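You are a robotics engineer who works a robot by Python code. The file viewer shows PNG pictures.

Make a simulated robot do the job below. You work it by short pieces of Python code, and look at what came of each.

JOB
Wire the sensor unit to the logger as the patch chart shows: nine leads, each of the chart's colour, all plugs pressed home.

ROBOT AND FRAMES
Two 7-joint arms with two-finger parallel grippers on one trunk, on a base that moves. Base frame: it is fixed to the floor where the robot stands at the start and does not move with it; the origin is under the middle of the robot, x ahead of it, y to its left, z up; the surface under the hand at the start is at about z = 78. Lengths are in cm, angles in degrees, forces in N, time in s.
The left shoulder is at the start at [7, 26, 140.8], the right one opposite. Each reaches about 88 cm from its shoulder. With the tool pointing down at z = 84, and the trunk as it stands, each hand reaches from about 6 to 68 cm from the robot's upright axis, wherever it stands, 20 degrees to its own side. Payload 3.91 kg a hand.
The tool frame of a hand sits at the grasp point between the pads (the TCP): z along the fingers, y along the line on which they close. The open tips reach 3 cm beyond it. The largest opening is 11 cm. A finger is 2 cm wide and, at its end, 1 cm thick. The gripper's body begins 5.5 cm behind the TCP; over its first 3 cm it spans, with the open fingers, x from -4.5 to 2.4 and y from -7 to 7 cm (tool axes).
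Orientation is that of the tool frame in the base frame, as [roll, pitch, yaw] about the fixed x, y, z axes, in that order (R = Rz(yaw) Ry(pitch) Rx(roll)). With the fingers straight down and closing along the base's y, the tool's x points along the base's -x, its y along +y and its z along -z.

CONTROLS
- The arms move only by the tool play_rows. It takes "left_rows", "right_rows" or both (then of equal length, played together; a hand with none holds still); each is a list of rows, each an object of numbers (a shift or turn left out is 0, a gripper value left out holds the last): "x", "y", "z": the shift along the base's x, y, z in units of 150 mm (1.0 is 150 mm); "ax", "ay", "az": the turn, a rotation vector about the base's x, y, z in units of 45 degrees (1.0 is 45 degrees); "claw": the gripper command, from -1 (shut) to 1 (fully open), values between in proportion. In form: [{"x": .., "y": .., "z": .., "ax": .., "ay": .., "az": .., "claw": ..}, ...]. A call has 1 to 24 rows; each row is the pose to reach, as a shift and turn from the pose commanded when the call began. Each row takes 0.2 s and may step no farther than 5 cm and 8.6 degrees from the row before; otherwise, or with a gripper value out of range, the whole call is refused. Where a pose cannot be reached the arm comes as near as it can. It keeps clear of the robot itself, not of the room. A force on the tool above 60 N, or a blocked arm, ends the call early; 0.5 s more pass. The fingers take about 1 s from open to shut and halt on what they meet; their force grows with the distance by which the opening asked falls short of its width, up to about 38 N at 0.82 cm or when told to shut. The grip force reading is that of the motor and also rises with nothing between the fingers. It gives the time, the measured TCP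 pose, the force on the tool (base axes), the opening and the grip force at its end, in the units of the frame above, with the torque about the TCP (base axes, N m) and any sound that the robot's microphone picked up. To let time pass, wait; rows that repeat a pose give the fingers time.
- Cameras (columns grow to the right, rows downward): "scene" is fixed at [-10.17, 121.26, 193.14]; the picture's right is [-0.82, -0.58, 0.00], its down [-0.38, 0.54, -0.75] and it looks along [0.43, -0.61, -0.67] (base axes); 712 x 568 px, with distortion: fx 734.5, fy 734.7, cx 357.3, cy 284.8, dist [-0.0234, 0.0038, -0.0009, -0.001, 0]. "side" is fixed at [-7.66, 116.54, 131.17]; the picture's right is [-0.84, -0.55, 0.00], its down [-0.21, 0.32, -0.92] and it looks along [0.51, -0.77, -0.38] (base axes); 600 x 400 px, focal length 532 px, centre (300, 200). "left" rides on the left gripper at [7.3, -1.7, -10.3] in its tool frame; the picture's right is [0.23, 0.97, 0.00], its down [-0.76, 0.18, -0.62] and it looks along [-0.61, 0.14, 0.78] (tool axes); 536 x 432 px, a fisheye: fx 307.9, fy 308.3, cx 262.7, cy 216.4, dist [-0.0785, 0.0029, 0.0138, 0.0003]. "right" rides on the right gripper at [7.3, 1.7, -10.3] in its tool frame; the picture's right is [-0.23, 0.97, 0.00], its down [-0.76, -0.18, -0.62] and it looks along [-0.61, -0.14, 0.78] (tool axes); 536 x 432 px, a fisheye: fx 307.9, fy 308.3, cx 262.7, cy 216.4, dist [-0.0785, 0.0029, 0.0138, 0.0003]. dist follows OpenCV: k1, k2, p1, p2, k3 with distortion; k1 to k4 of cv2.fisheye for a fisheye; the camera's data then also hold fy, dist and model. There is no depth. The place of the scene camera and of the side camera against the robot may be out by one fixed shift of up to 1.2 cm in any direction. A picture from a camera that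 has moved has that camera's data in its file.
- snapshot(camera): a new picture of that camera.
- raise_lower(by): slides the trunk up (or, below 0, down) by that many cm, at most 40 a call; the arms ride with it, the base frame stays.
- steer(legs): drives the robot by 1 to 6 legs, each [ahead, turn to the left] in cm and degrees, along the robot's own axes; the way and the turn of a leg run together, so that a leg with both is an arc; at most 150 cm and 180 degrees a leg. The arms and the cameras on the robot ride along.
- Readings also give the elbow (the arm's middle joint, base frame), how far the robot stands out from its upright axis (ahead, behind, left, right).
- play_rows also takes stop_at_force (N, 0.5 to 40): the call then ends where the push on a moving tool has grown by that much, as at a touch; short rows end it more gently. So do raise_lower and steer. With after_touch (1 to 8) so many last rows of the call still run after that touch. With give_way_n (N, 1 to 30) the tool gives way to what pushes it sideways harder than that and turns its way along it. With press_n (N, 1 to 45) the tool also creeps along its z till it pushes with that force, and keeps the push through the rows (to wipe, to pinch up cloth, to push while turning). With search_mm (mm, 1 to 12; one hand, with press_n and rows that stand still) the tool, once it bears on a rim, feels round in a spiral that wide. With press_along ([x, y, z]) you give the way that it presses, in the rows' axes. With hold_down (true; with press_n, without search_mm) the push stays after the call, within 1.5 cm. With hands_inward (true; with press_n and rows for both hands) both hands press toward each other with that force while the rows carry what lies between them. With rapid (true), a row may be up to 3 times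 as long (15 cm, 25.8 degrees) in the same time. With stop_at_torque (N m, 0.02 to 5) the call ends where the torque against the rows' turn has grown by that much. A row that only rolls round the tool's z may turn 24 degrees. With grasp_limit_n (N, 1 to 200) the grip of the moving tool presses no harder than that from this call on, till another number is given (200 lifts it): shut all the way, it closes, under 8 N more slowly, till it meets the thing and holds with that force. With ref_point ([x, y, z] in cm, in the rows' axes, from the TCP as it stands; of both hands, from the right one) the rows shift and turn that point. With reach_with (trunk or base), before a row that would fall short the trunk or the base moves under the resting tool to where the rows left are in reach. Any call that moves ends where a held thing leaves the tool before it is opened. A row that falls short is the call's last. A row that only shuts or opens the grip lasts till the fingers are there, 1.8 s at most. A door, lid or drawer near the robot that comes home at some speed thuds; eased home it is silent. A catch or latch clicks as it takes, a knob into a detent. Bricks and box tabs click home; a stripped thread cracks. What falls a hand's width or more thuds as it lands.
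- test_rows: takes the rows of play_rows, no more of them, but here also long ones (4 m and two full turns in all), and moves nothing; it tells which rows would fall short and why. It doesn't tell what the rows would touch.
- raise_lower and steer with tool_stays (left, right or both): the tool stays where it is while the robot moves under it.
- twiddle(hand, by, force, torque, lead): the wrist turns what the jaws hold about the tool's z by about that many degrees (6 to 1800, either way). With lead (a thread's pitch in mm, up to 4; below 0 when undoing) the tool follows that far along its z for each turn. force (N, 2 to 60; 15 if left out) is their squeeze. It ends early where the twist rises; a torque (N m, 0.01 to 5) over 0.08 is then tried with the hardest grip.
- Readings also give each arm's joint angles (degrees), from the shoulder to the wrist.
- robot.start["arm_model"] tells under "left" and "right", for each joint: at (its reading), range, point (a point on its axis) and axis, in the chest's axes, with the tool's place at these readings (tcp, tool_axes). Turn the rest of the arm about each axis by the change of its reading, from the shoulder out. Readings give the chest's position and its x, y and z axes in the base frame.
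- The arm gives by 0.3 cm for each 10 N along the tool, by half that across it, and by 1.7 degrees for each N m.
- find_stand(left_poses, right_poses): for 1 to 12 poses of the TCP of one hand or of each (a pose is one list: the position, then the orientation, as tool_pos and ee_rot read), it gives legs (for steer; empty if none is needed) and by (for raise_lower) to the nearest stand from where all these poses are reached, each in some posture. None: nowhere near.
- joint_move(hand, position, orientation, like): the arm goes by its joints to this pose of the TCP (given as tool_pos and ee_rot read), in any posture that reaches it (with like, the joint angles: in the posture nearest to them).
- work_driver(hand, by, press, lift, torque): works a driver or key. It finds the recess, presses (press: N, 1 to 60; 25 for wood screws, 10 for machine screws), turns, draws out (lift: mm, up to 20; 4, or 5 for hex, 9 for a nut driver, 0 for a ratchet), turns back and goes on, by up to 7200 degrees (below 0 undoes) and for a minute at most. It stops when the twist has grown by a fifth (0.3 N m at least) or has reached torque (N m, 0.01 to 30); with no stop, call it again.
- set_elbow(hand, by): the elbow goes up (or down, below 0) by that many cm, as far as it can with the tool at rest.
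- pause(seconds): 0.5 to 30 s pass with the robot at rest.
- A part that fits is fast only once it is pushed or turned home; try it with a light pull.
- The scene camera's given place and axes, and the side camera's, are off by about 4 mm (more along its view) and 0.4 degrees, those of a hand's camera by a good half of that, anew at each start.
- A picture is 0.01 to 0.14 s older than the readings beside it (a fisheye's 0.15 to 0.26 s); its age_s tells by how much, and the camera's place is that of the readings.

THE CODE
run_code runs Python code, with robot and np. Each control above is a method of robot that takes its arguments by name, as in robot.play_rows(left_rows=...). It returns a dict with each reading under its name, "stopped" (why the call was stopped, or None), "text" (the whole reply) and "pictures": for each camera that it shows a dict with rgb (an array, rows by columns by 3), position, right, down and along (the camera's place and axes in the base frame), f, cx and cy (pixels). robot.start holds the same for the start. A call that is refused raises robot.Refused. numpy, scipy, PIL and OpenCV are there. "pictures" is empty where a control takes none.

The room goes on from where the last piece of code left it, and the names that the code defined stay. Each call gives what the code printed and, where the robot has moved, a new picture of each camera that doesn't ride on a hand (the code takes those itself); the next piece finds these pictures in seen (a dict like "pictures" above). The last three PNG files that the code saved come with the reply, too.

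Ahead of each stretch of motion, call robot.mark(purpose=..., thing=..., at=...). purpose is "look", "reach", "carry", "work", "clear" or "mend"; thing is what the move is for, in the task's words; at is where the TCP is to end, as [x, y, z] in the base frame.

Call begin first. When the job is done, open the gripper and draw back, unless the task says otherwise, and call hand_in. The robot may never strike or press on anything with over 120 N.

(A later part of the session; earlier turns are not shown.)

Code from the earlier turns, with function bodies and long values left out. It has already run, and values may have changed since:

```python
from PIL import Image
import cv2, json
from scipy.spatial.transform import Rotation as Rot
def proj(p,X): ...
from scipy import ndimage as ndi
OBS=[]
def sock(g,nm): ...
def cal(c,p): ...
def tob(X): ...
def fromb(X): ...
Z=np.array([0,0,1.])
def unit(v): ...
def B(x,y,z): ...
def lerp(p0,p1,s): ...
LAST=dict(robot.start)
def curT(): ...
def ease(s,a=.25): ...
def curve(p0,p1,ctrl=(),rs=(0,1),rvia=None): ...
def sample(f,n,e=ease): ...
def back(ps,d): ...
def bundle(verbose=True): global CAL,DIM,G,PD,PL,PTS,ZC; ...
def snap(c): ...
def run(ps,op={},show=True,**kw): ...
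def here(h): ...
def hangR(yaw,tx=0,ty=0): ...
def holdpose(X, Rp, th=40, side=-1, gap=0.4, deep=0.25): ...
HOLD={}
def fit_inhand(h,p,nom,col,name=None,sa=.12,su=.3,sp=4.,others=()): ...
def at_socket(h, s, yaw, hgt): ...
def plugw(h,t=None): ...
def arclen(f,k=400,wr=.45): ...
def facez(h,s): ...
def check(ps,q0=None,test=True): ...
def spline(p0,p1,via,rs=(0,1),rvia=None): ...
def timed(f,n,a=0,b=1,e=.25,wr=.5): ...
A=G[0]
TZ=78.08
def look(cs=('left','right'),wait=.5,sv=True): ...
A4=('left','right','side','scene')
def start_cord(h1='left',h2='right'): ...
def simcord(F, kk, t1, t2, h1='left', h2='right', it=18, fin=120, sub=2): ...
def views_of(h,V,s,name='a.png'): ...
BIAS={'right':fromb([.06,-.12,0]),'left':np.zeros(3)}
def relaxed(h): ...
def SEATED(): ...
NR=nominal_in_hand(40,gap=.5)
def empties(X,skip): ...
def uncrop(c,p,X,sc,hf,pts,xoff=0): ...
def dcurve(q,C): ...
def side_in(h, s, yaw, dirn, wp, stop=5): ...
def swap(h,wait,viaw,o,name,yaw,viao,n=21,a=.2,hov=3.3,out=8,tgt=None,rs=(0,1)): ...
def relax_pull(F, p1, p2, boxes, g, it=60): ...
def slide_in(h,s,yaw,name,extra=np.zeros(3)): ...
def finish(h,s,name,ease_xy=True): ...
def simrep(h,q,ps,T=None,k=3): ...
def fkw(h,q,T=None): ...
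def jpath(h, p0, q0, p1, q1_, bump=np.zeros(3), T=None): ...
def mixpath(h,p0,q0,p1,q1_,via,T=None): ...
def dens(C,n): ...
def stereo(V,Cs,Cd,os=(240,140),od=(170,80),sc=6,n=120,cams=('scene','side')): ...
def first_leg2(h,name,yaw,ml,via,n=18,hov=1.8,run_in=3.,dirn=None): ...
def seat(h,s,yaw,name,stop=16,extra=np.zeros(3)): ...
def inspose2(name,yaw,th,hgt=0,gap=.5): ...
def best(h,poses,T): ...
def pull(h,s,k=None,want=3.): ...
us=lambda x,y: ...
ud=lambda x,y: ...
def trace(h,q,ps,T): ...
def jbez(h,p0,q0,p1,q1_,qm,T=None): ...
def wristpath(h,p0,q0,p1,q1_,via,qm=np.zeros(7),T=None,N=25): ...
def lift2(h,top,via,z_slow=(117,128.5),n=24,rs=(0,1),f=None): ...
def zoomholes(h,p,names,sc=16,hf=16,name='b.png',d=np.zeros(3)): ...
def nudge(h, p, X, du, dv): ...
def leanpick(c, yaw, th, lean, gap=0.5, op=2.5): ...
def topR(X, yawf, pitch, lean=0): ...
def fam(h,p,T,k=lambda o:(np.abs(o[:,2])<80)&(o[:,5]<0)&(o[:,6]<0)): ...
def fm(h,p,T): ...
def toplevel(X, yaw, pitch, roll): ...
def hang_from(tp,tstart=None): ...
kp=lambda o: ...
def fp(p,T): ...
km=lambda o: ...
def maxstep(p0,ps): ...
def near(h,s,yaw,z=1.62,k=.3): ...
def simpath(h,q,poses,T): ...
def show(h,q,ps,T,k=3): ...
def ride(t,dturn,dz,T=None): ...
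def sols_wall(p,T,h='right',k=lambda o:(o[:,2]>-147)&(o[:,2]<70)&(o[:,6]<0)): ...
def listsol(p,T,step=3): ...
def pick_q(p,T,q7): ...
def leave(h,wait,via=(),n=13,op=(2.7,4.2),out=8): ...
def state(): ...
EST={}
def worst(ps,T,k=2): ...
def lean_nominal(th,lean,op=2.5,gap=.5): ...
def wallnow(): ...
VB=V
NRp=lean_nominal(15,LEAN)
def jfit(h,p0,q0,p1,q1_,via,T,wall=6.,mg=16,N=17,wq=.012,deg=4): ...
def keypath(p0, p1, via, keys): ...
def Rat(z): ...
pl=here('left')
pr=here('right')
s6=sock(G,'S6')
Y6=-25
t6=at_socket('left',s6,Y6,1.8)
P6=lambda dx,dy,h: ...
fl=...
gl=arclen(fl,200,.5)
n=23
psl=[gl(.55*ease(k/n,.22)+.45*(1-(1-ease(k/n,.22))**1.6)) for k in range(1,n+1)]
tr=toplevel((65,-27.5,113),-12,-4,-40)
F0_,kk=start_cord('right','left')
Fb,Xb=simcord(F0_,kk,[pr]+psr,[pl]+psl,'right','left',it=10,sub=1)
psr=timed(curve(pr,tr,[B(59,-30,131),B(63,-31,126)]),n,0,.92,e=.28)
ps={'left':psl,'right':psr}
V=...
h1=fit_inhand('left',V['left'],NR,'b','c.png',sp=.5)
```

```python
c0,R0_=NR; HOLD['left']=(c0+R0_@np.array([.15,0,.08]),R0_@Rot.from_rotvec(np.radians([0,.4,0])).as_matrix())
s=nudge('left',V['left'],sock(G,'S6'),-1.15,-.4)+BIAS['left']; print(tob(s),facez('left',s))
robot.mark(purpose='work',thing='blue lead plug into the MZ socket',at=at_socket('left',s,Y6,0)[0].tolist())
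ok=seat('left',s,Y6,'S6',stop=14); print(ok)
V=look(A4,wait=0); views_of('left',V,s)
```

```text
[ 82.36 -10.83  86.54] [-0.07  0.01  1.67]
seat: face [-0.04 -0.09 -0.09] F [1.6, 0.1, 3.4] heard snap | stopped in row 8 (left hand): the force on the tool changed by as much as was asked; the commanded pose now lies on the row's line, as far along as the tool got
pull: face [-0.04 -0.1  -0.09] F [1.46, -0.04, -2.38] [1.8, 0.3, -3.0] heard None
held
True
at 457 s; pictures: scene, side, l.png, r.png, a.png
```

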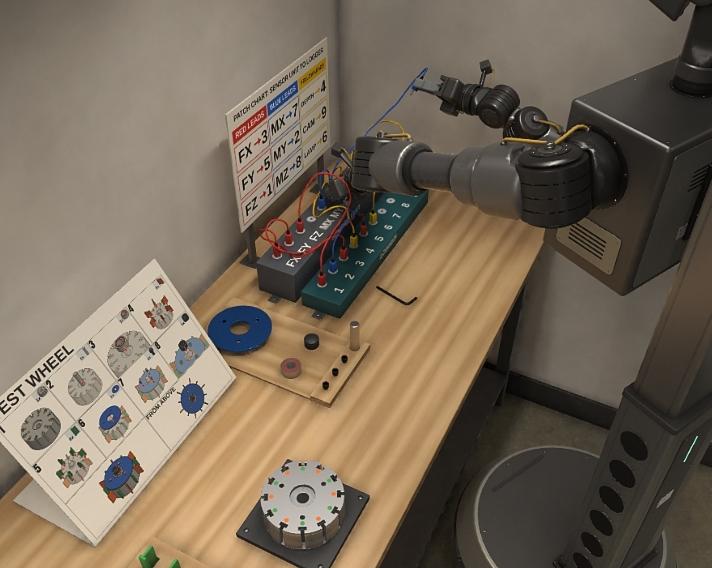

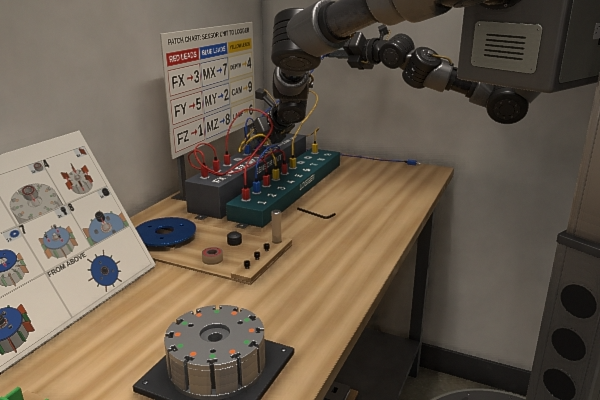

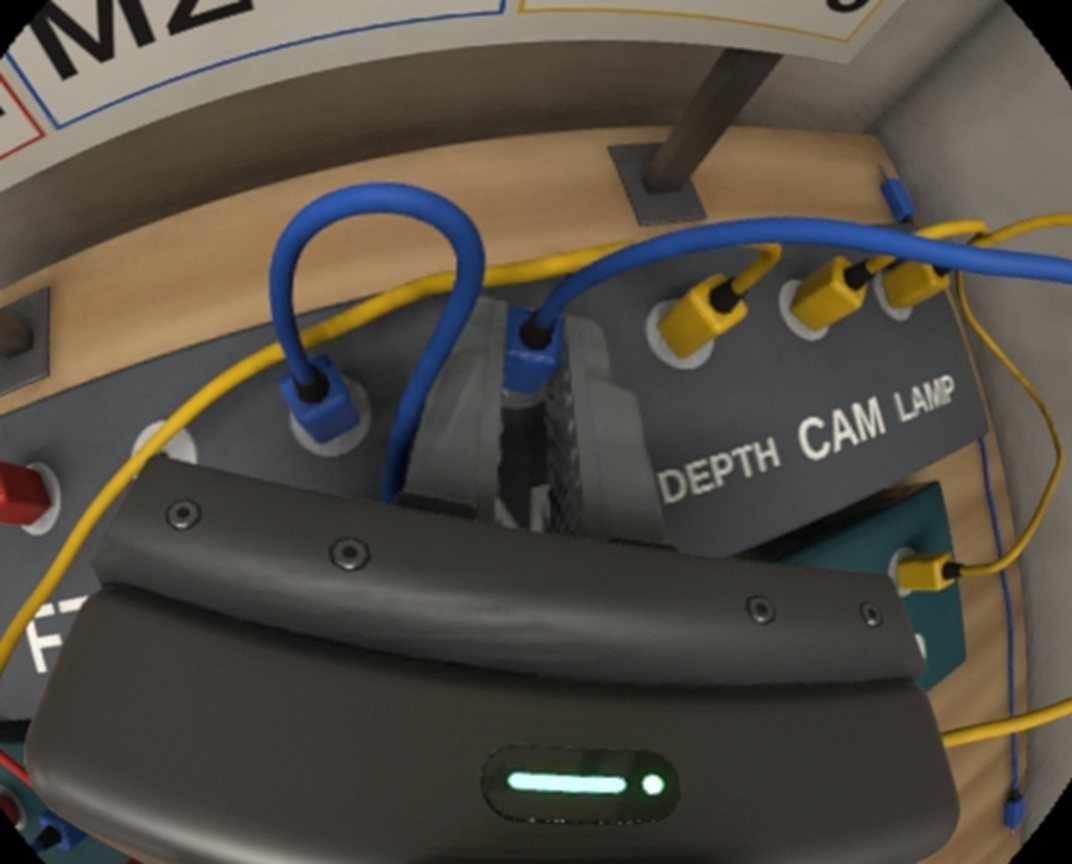

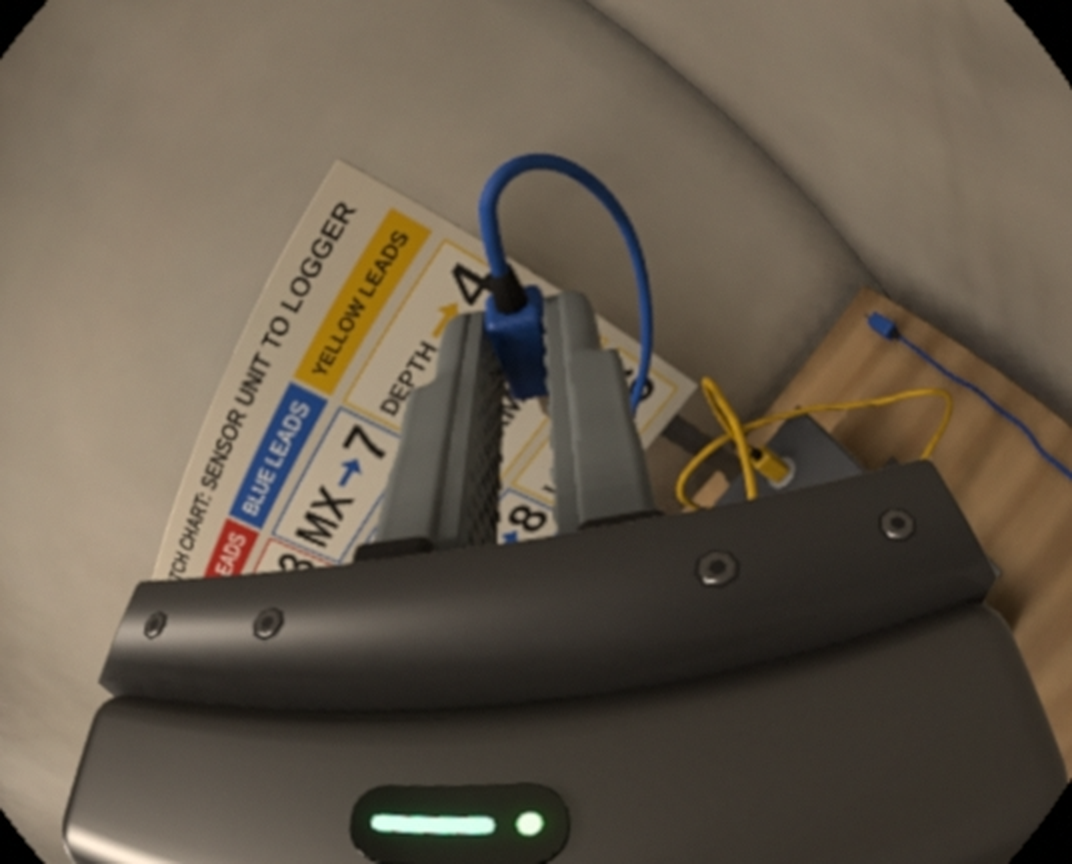

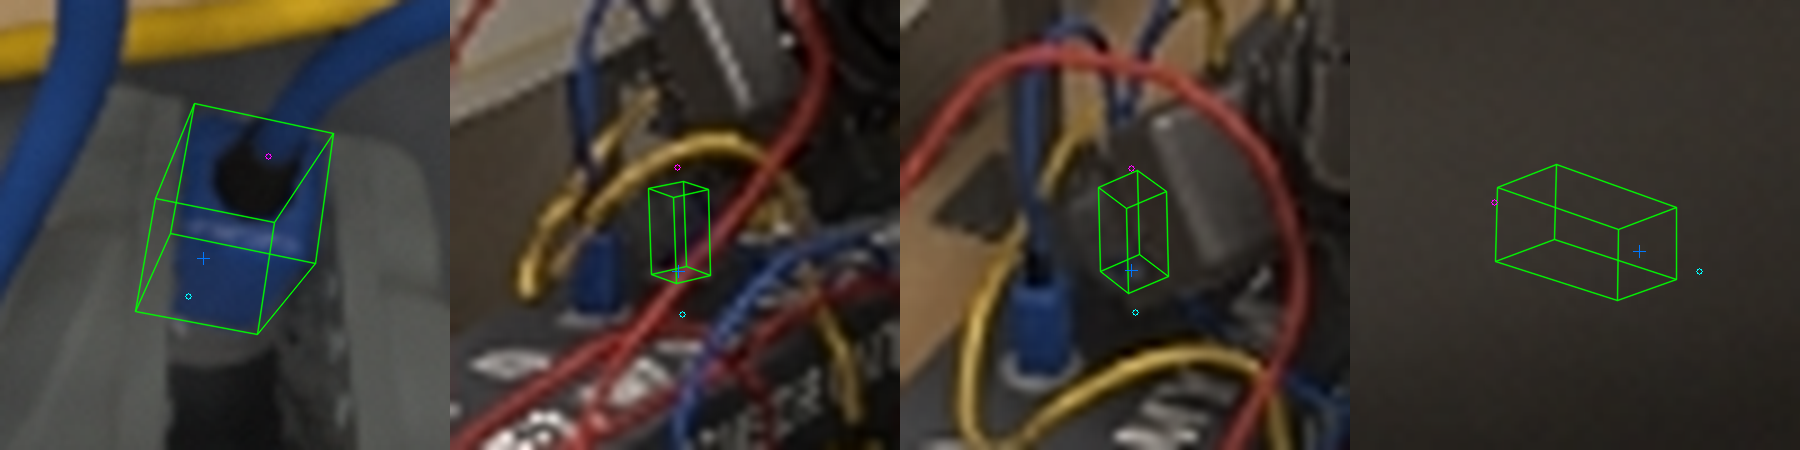

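```python
WL=holdpose(B(59.5,-4,103),hangR(A-55),gap=.5)
p0=relaxed('left')
f=spline(p0,WL,[back(p0,2.5)[0]+Z*.1,back(p0,6)[0]+Z*1.2,B(72,-6.3,101.5),B(65.5,-4,105.3)],rs=(.35,1))
n=20
ph=[p0,p0,p0]+timed(f,n,0,.8,e=.25)
Y8=2; t8=at_socket('right',sock(G,'L8'),Y8,3.3)
po=timed(spline(here('right'),t8,[B(61.5,-25.5,105),B(60,-22.8,95.5),B(63,-21.6,89.6)],rs=(.05,.85)),n+3,.25,e=.22)
ps={'left':ph,'right':po}; ops={'left':[None]+[2.6]*9+list(np.linspace(2.6,4.2,n-7))}
ok=check(ps); q=show('right',LAST['right_joint angles'],po,curT(),4)
if ok:
    robot.mark(purpose='carry',thing='blue lead plug to logger socket 8',at=t8[0].tolist())
    r=run(ps,ops)
    V=look(A4)
    HOLD['right']=fit_inhand('right',V['right'],NRp,'b',None,sp=.5)
    s=sock(G,'L8'); print(facez('right',s))
    views_of('right',V,s)
```

```text
sim left 23 q [  84.   39. -108.  123.  -31.  -51.  -61.] err 0.0 marg 21 elb [ 60.  35. 129.] wall 31 chart 8 low 95
sim right 23 q [  37.    2.  -57.   48.    9.   -4. -145.] err 0.0 marg 25 elb [ 21. -25. 104.] wall 9 chart 21 low 88
arm gap 10.6 at row 10
test: every row is in reach steps True
  2 [ 65. -27. 113.] [  34    6  -38   91   15  -36 -123] e0.0 m28 elb [ 18. -28. 103.] j5 [ 40. -24. 110.] wall 12.0
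  6 [ 65. -27. 113.] [  34    6  -38   92   15  -35 -123] e0.0 m28 elb [ 18. -28. 103.] j5 [ 40. -23. 110.] wall 12.0
  10 [ 62. -26. 106.] [  28   11  -43   92   15  -29 -128] e0.0 m33 elb [ 13. -29. 101.] j5 [ 36. -23. 105.] wall 11.0
  14 [ 60. -24.  98.] [  26   15  -50   88   13  -23 -137] e0.0 m34 elb [ 11. -30. 101.] j5 [ 34. -24. 100.] wall 9.5
  18 [ 62. -22.  90.] [  30   11  -57   70   11  -13 -145] e0.0 m26 elb [ 14. -29. 102.] j5 [ 36. -23.  95.] wall 10.9
  22 [ 68. -21.  88.] [  37    2  -57   48    9   -4 -145] e0.0 m24 elb [ 21. -25. 104.] j5 [ 42. -23.  95.] wall 14.5
t 462.4 stopped None chest [  4.28  10.75 133.3 ]
  left posB [ 58.19  -2.22 104.7 ] rot [-179.7, -49.9, -46.7] F [0.1, 0.3, 0.3] open 4.21 gf 0.0 q [  84.   39. -107.  124.  -32.  -52.  -60.] elbB [ 60.  36. 129.]
  right posB [ 67.91 -21.72  88.3 ] rot [179.9, -74.6, 10.5] F [-0.2, -0.8, -1.7] open 1.29 gf 38.0 q [  38.    2.  -58.   49.    9.   -4. -144.] elbB [ 21. -26. 104.]
  extra {"left joints allow a turn about the tool's z of": [110.0, -240.0], "right joints allow a turn about the tool's z of": [120.0, -110.0]}
inhand right da,du,pitch [ 0.29 -0.03  0.13] res px [ 0.1  0.1 -0.   0.2  0.   0.4  0.2 -0.2] [-1, -1, -1, -1, 1, 1, 1, 1]
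[-0.19 -0.25  3.19]
at 463 s; pictures: scene, side, l.png, r.png, a.png
```

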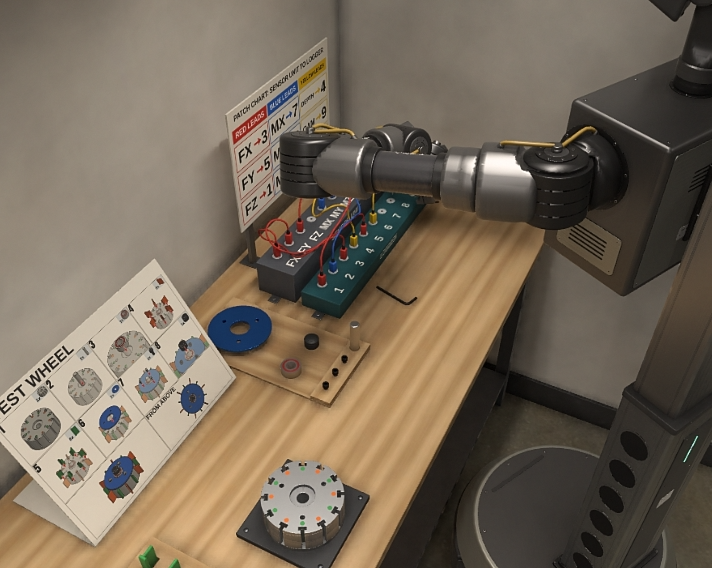

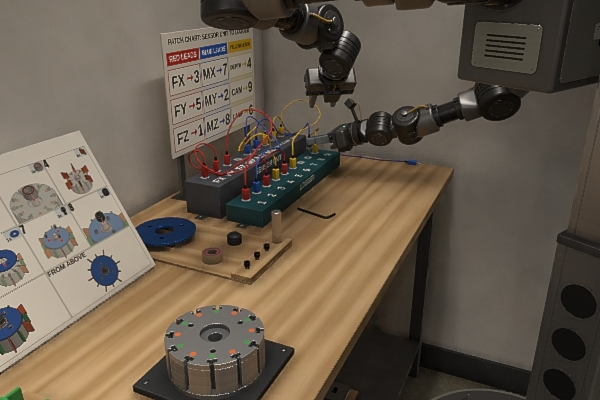

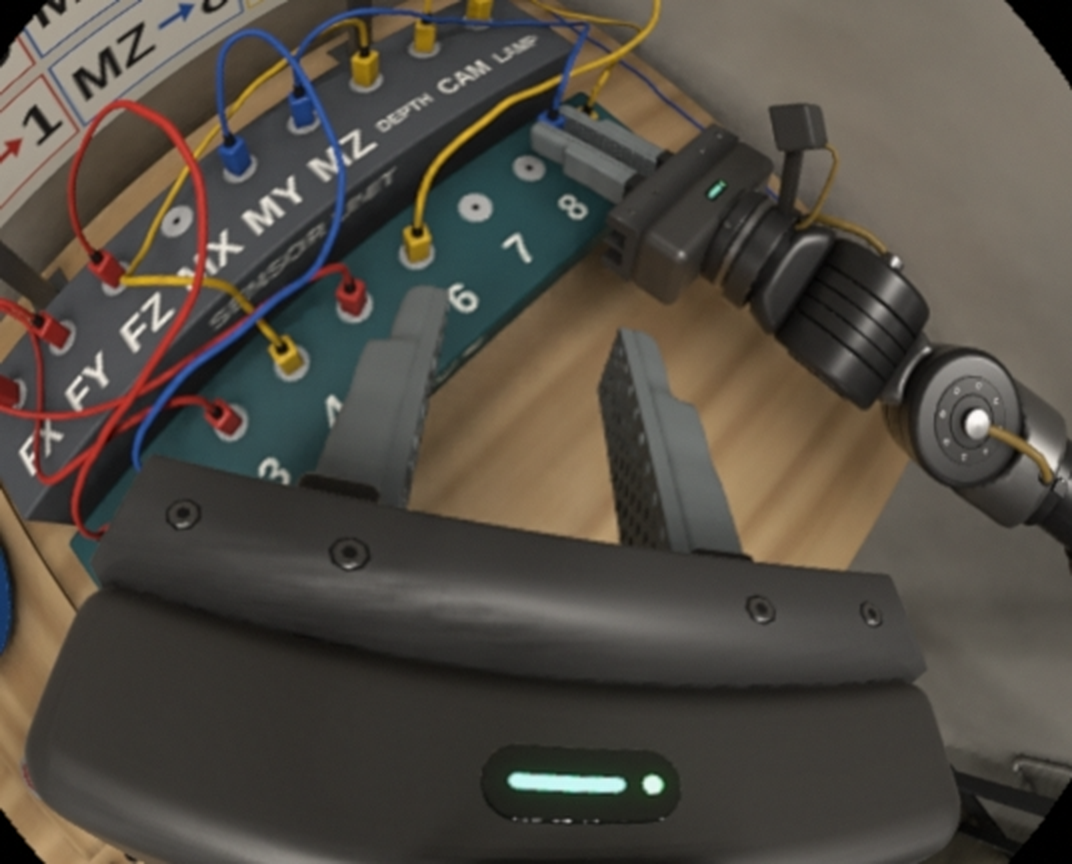

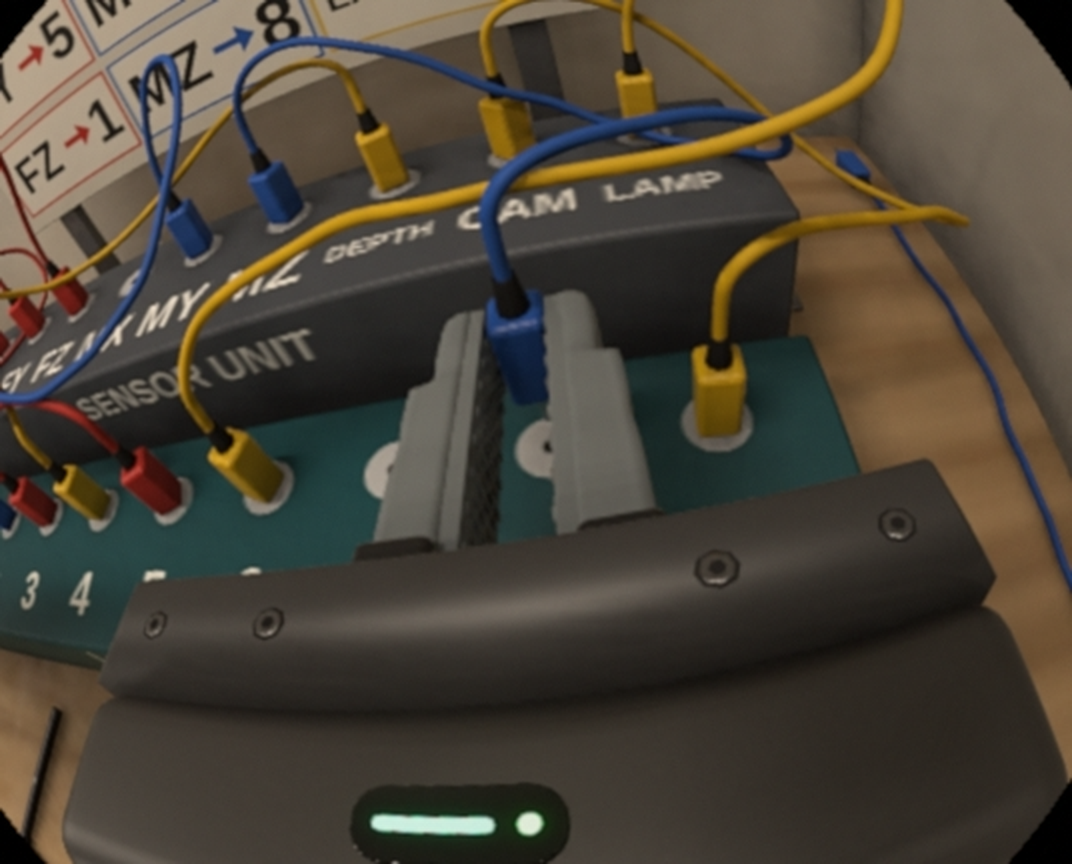

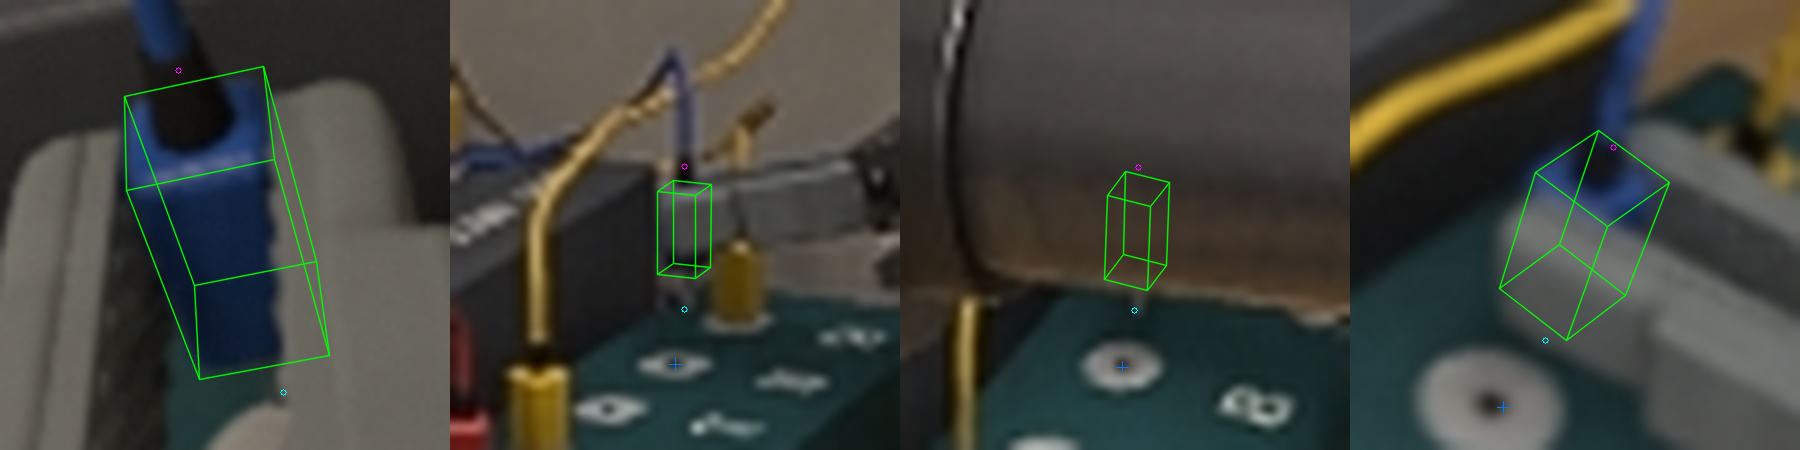

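```python
zoomholes('right',V['right'],['L7','L8','L9','L6'],sc=10,hf=24)
```

```text
at 463 s; pictures: b.png
```

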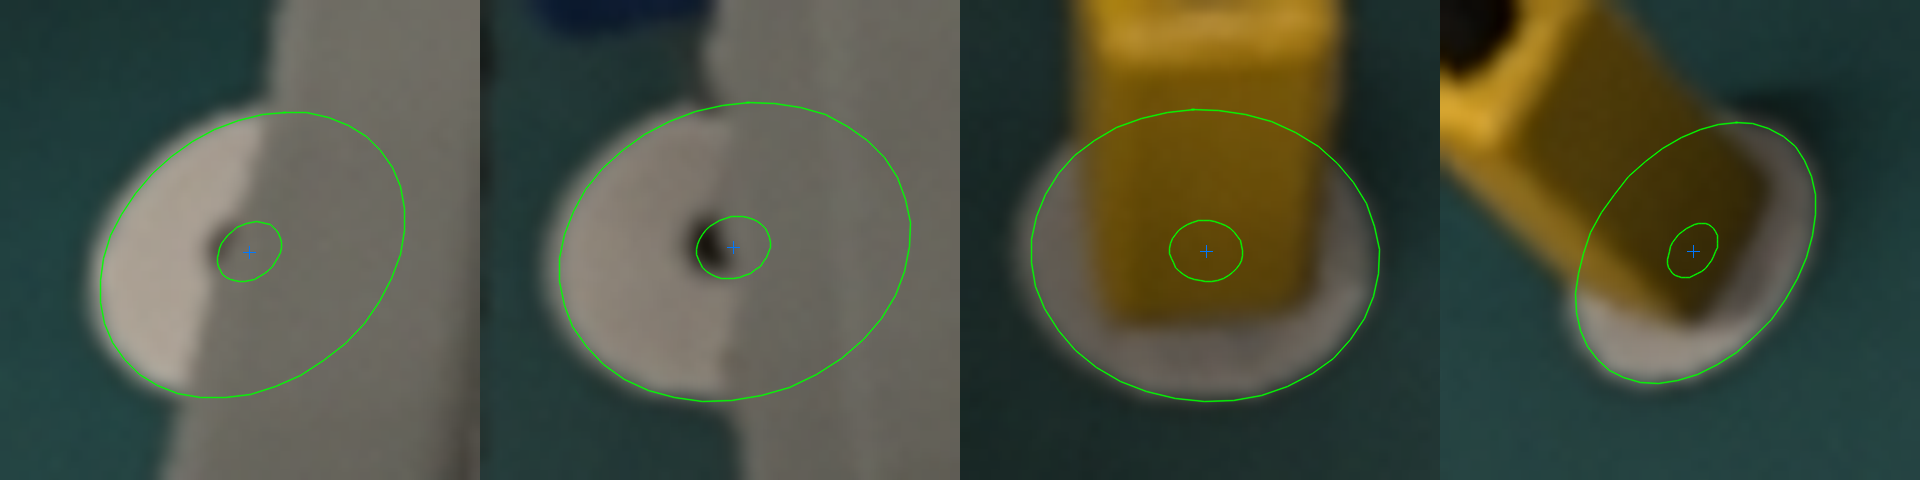

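```python
s=nudge('right',V['right'],sock(G,'L8'),-.8,-.3)+BIAS['right']; print(tob(s),tob(sock(G,'L8')))
_pull=pull
def pull(h,s,k=None,want=3.): return _pull(h,s,k or (13.5 if h=='right' else None),want)
robot.mark(purpose='work',thing='blue lead plug into logger socket 8',at=at_socket('right',s,Y8,0)[0].tolist())
near('right',s,Y8)
ok=seat('right',s,Y8,'L8',stop=14); print(ok)
V=look(A4,wait=0); views_of('right',V,s)
```

```text
[ 70.89 -21.27  82.53] [ 70.79 -21.31  82.53]
near [-0.34 -0.29  1.82]
seat: face [-0.   -0.1   0.96] F [-3.5, -2.5, -0.7] heard None | stopped in row 6 (right hand): the force on the tool changed by as much as was asked; the commanded pose now lies on the row's line, as far along as the tool got
press: face [-0.11  0.14 -0.09] F [-4.5, -3.7, 14.2] heard snap | None
pull: face [ 0.    0.05 -0.12] F [-1.45, -2.77, -7.09] [-2.1, -2.8, -8.6] heard None
held
True
at 468 s; pictures: scene, side, l.png, r.png, a.png
```

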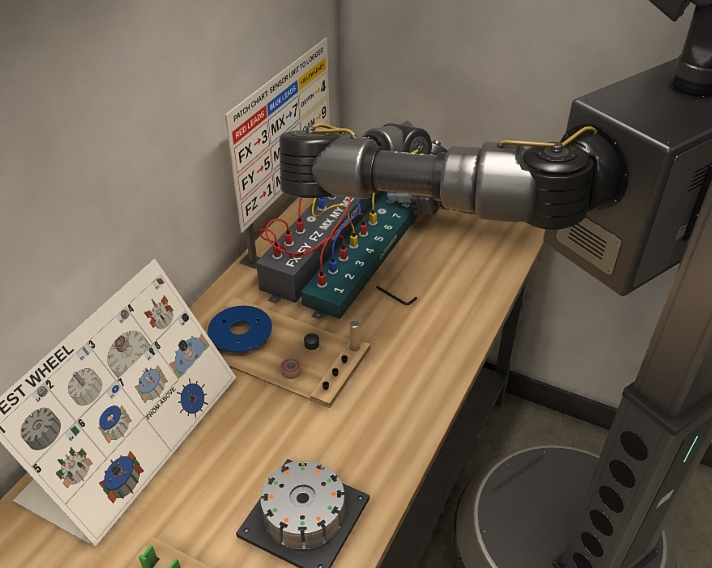

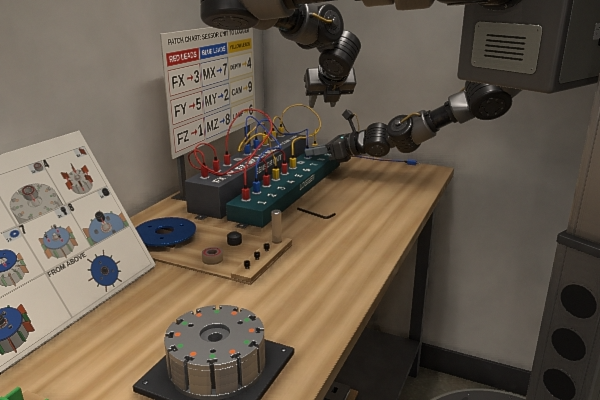

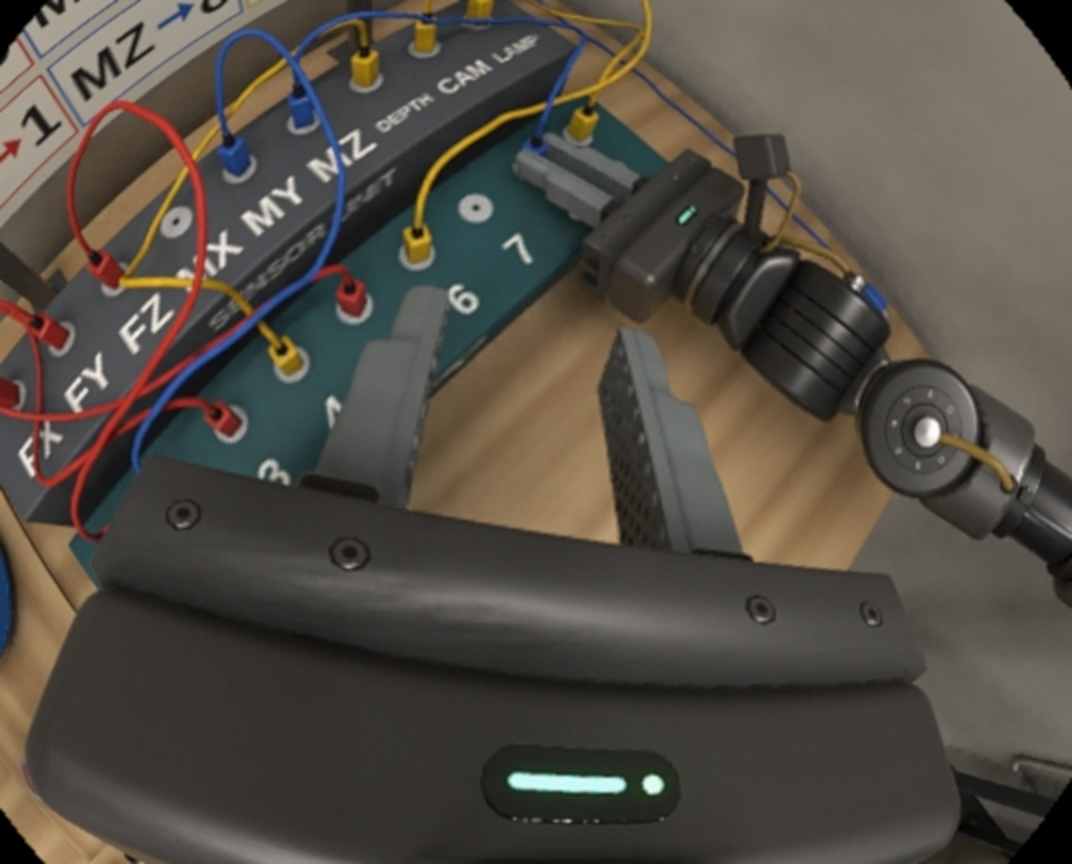

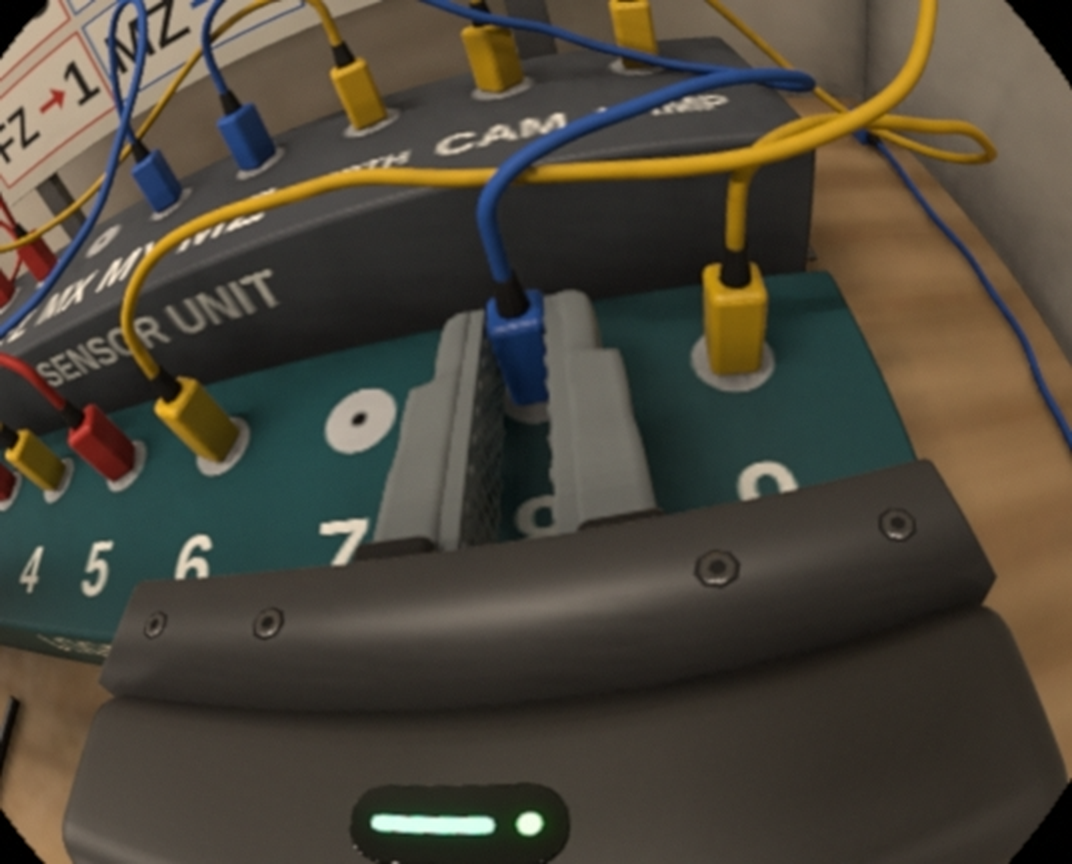

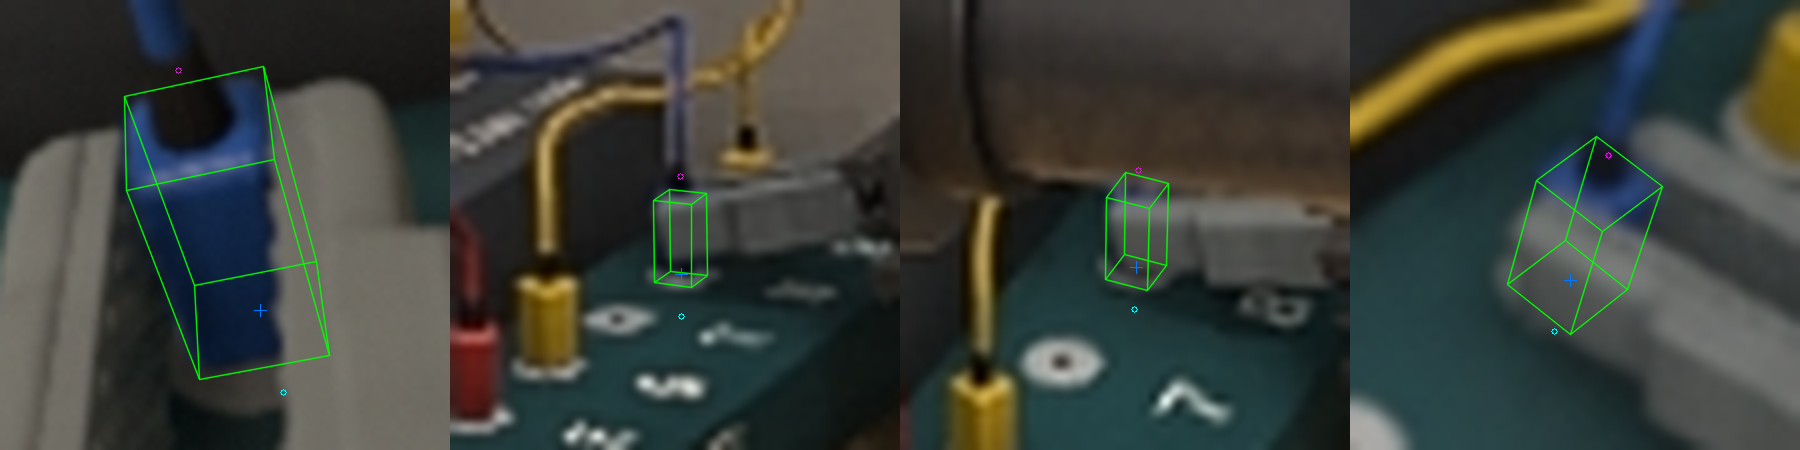

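```python
VL8=V; LEAN=15
gp=leanpick(*EST['b3a'],15,LEAN); pre=back(gp,4.0)
p0=relaxed('right'); mid=(back(p0,8)[0]+fromb([0,-1.5,-.4]),lerp(p0,gp,.13)[1])
ps1=[p0,p0,p0]+sample(curve(p0,mid,[back(p0,5)[0]],rs=(.35,1)),7,lambda s:ease(s,.3))
ok=check({'right':ps1})
if ok:
    robot.mark(purpose='clear',thing='blue lead plug in logger socket 8',at=mid[0].tolist())
    r=run({'right':ps1},{'right':[None]+[2.6]*(len(ps1)-1)})
V=look(A4)
def enh(a,box,s=4):
    x0,y0,x1,y1=box; c=cv2.GaussianBlur(a[y0:y1,x0:x1].astype(float).mean(2),(0,0),1.); lo,hi=np.percentile(c,[3,97]); c=np.clip((c-lo)/(hi-lo),0,1)*255
    return cv2.resize(np.dstack([c]*3).astype(np.uint8),None,fx=s,fy=s,interpolation=cv2.INTER_CUBIC)
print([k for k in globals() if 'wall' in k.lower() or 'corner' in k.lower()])
```

```text
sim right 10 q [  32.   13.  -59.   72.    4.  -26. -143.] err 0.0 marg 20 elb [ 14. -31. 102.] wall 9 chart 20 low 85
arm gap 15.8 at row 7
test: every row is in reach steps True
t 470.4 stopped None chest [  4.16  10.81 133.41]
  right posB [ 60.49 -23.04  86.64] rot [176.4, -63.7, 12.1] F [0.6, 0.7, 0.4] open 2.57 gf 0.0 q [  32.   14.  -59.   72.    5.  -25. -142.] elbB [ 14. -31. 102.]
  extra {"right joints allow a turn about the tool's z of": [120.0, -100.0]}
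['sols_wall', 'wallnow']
at 471 s; pictures: scene, side, l.png, r.png
```

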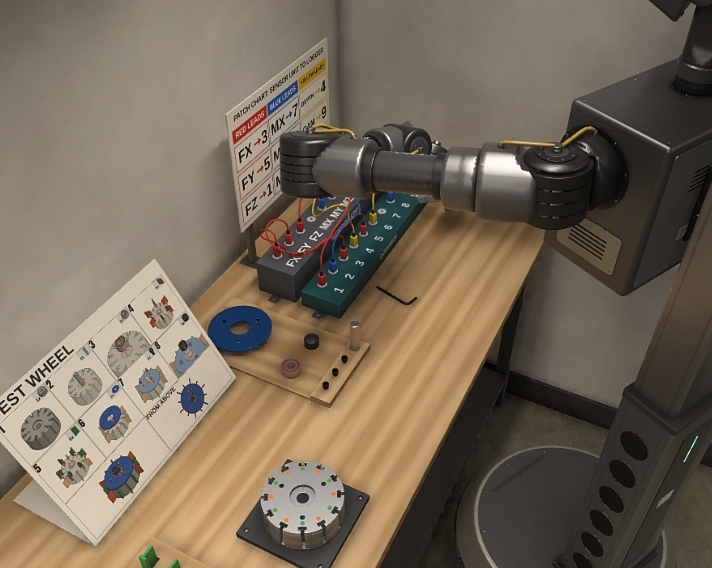

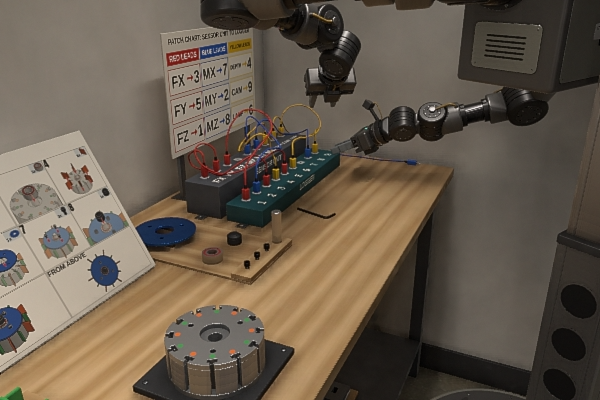

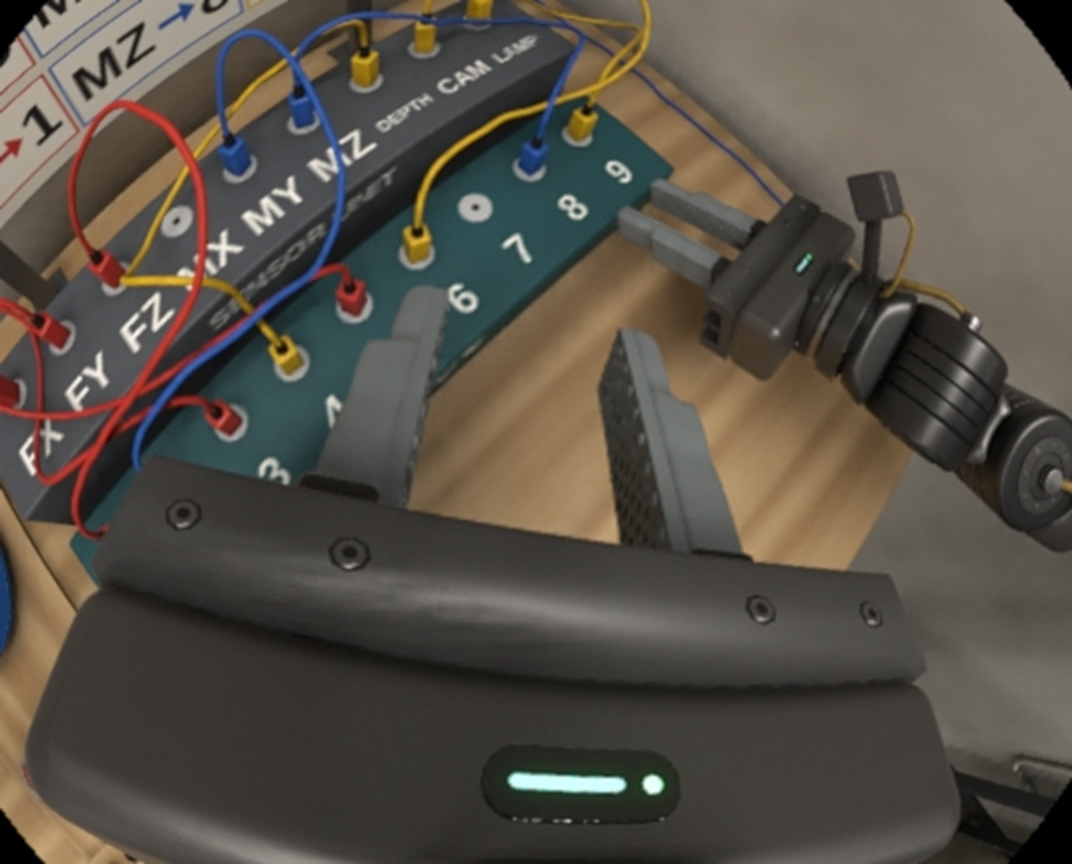

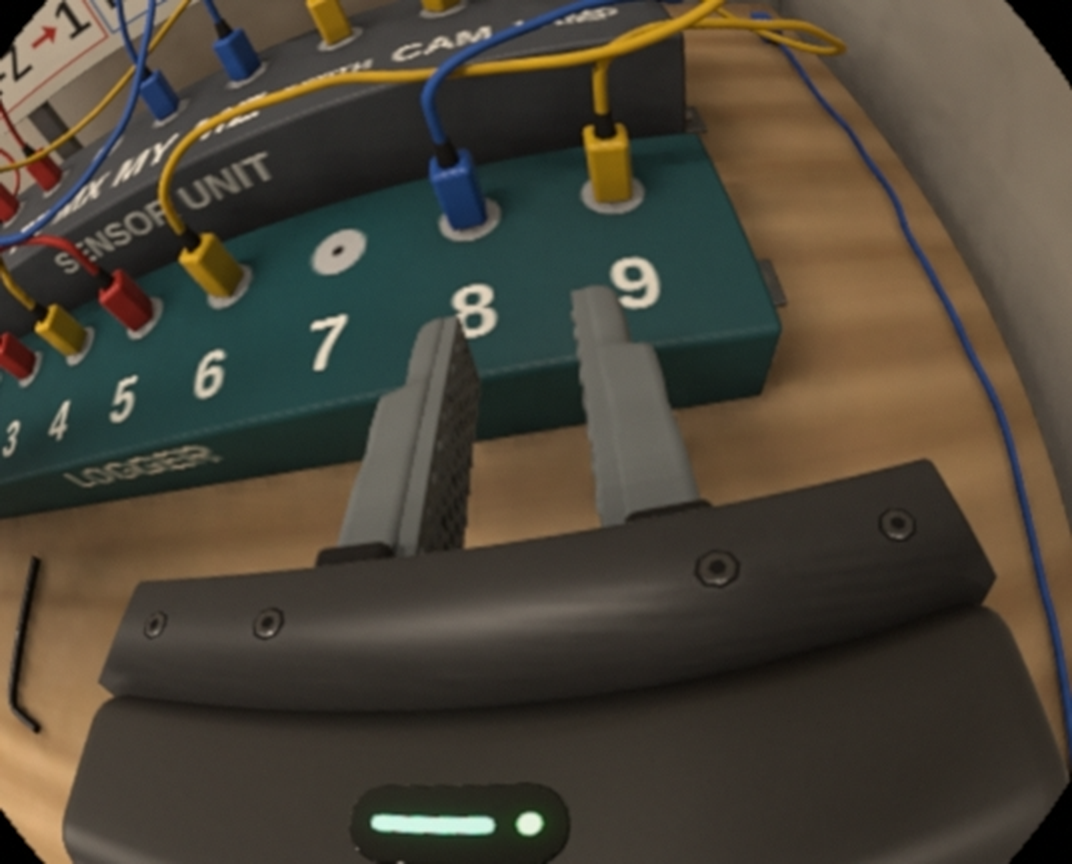

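```python
pics=[('scene',V['scene']),('side',snap('side')),('right',VL8['right']),('right',[o[1] for o in OBS if o[0]=='right'][-1]),('left',VB['left'])]
def edge_planes(c,p,zs,X0=99.,Y0=-46.,hw=14):
    pc=cal(c,p); g=cv2.GaussianBlur(p['rgb'].astype(float).mean(2),(0,0),1.); out=[]; prof=[]
    for z in zs:
        u,v=proj(pc,B(X0,Y0,z)); 
        if not(hw+1<u<g.shape[1]-hw-2 and 1<v<g.shape[0]-2): continue
        d=unit(proj(pc,B(X0,Y0,z+1))-[u,v]); nn=np.array([-d[1],d[0]]); t=np.arange(-hw,hw+.01,.25)
        prof.append(ndi.map_coordinates(g,[v+nn[1]*t,u+nn[0]*t],order=1)); out.append((u,v,nn))
    return t,np.array(prof),out
ims=[]
for (c,p),zs in zip(pics[:4],[np.arange(95,125,.5),np.arange(112,130,.5),np.arange(80,90,.25),np.arange(80,92,.25)]):
    pc=cal(c,p); u,v=proj(pc,B(99,-46,zs.mean())); x0=int(np.clip(u-40,0,p['rgb'].shape[1]-80)); y0=int(np.clip(v-40,0,400))
    im=enh(p['rgb'],(x0,y0,x0+80,y0+80),5).copy()
    for X0,col in((97,(255,0,0)),(99,(0,255,0)),(101,(0,0,255))):
        for z in zs[::8]:
            q=(proj(pc,B(X0,-46,z))-[x0,y0]+.5)*5; cv2.circle(im,(int(q[0]),int(q[1])),2,col,-1)
    ims.append(im)
Image.fromarray(np.hstack(ims)).save('a.png')
```

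```text
at 471 s; pictures: a.png
```

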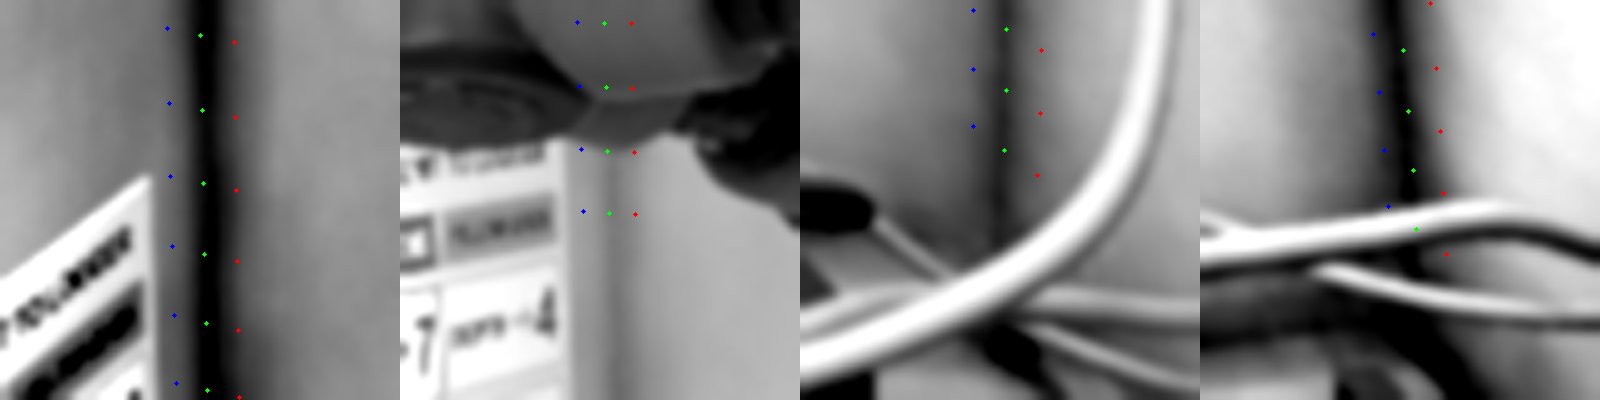

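```python
LEAN=16; T=curT(); c3=EST['b3a'][0]+fromb([0,.1,0])
def hand_wall(p):
    pts=np.array([(x,y,z) for x in(-4.5,2.4) for y in(-5.7,5.7) for z in(-5.5,-10)]+[(x,y,z) for x in(5.5,9.1) for y in(-.1,3.5) for z in(-8.5,-12)]+[(x,y,3) for x in(-1,1) for y in(-2.2,2.2)])
    b=tob(p[0]+pts@p[1].T); return round(float(b[:,1].min()+45.4),2),round(float(b[:,2].min()-TZ),2)
for yo in (0,6,12):
    gp=leanpick(c3,EST['b3a'][1]+yo,15,LEAN,op=1.7); print(yo,tob(gp[0]),hand_wall(gp),hand_wall(back(gp,4)))
gp=leanpick(c3,EST['b3a'][1],15,LEAN,op=1.7); pre=back(gp,4)
for z in (136.5,138,139.5):
    Tz=(np.r_[T[0][:2],z],T[1]); print(z,'grasp'); listsol(gp,Tz,5); print(' pre'); listsol(pre,Tz,5)
```

```text
0 [ 45.1  -40.05  81.72] (1.21, 0.0) (2.28, 3.72)
6 [ 45.01 -39.96  81.72] (1.43, 0.0) (2.61, 3.72)
12 [ 44.91 -39.89  81.72] (1.27, 0.0) (2.53, 3.72)
136.5 grasp
   [  41    4  -25   40  -20  -88 -171] m1 wall 5.6 [ 22. -29. 110. -36.]
   [  42    4  -26   37  -28  -87 -164] m8 wall 4.7 [ 22. -30. 110. -36.]
   [  45    5  -27   33  -35  -84 -156] m16 wall 3.9 [ 23. -30. 112. -37.]
   [  48    5  -30   28  -42  -80 -148] m23 wall 3.2 [ 24. -30. 113. -38.]
   [  52    4  -37   20  -49  -73 -141] m18 wall 2.7 [ 26. -30. 115. -38.]
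 pre
   [  40    3  -22   48  -21  -97 -171] m1 wall 6.4 [ 21. -29. 109. -35.]
   [  41    3  -21   46  -30  -96 -164] m8 wall 5.5 [ 22. -29. 110. -36.]
   [  43    4  -21   43  -38  -95 -156] m16 wall 4.6 [ 22. -29. 111. -37.]
   [  45    4  -21   39  -46  -92 -148] m22 wall 3.8 [ 23. -30. 112. -37.]
   [  48    4  -24   34  -53  -89 -141] m26 wall 3.0 [ 24. -30. 113. -38.]
   [  52    4  -29   28  -59  -83 -134] m24 wall 2.5 [ 26. -31. 115. -39.]
   [  57    3  -41   18  -64  -71 -126] m16 wall 2.6 [ 28. -30. 118. -39.]
138 grasp
   [  42    3  -27   34  -19  -84 -171] m1 wall 5.7 [ 23. -29. 112. -35.]
   [  44    3  -28   30  -26  -82 -164] m8 wall 4.9 [ 23. -29. 113. -36.]
   [  47    3  -31   26  -34  -78 -156] m16 wall 4.1 [ 24. -30. 114. -37.]
   [  57   -1  -43    3  -40  -62 -148] m1 wall 4.2 [ 29. -28. 119. -37.]
 pre
   [  41    3  -24   44  -20  -93 -171] m1 wall 6.5 [ 22. -29. 111. -35.]
   [  42    3  -23   42  -28  -92 -164] m8 wall 5.6 [ 22. -29. 112. -36.]
   [  44    4  -24   38  -36  -90 -156] m16 wall 4.7 [ 23. -30. 113. -36.]
   [  46    4  -25   34  -44  -87 -148] m23 wall 3.9 [ 24. -30. 114. -37.]
   [  50    4  -29   28  -51  -83 -141] m26 wall 3.3 [ 25. -30. 116. -38.]
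   [  55    3  -38   19  -56  -73 -134] m17 wall 3.1 [ 27. -30. 118. -38.]
139.5 grasp
   [  45    2  -29   25  -17  -78 -171] m1 wall 5.7 [ 24. -28. 115. -35.]
   [  48    2  -32   20  -25  -74 -164] m8 wall 5.2 [ 25. -29. 116. -36.]
   [  52    0  -37   10  -29  -67 -159] m7 wall 5.0 [ 27. -28. 118. -36.]
 pre
   [  42    3  -26   39  -19  -89 -171] m1 wall 6.7 [ 22. -28. 113. -35.]
   [  43    3  -26   37  -27  -88 -164] m8 wall 5.7 [ 23. -29. 114. -35.]
   [  45    3  -27   33  -35  -85 -156] m16 wall 4.9 [ 24. -29. 115. -36.]
   [  49    3  -30   28  -42  -81 -148] m23 wall 4.2 [ 25. -30. 116. -37.]
   [  53    2  -37   19  -48  -74 -141] m16 wall 3.8 [ 27. -30. 119. -37.]
at 471 s; pictures: none, as the robot has not moved
```

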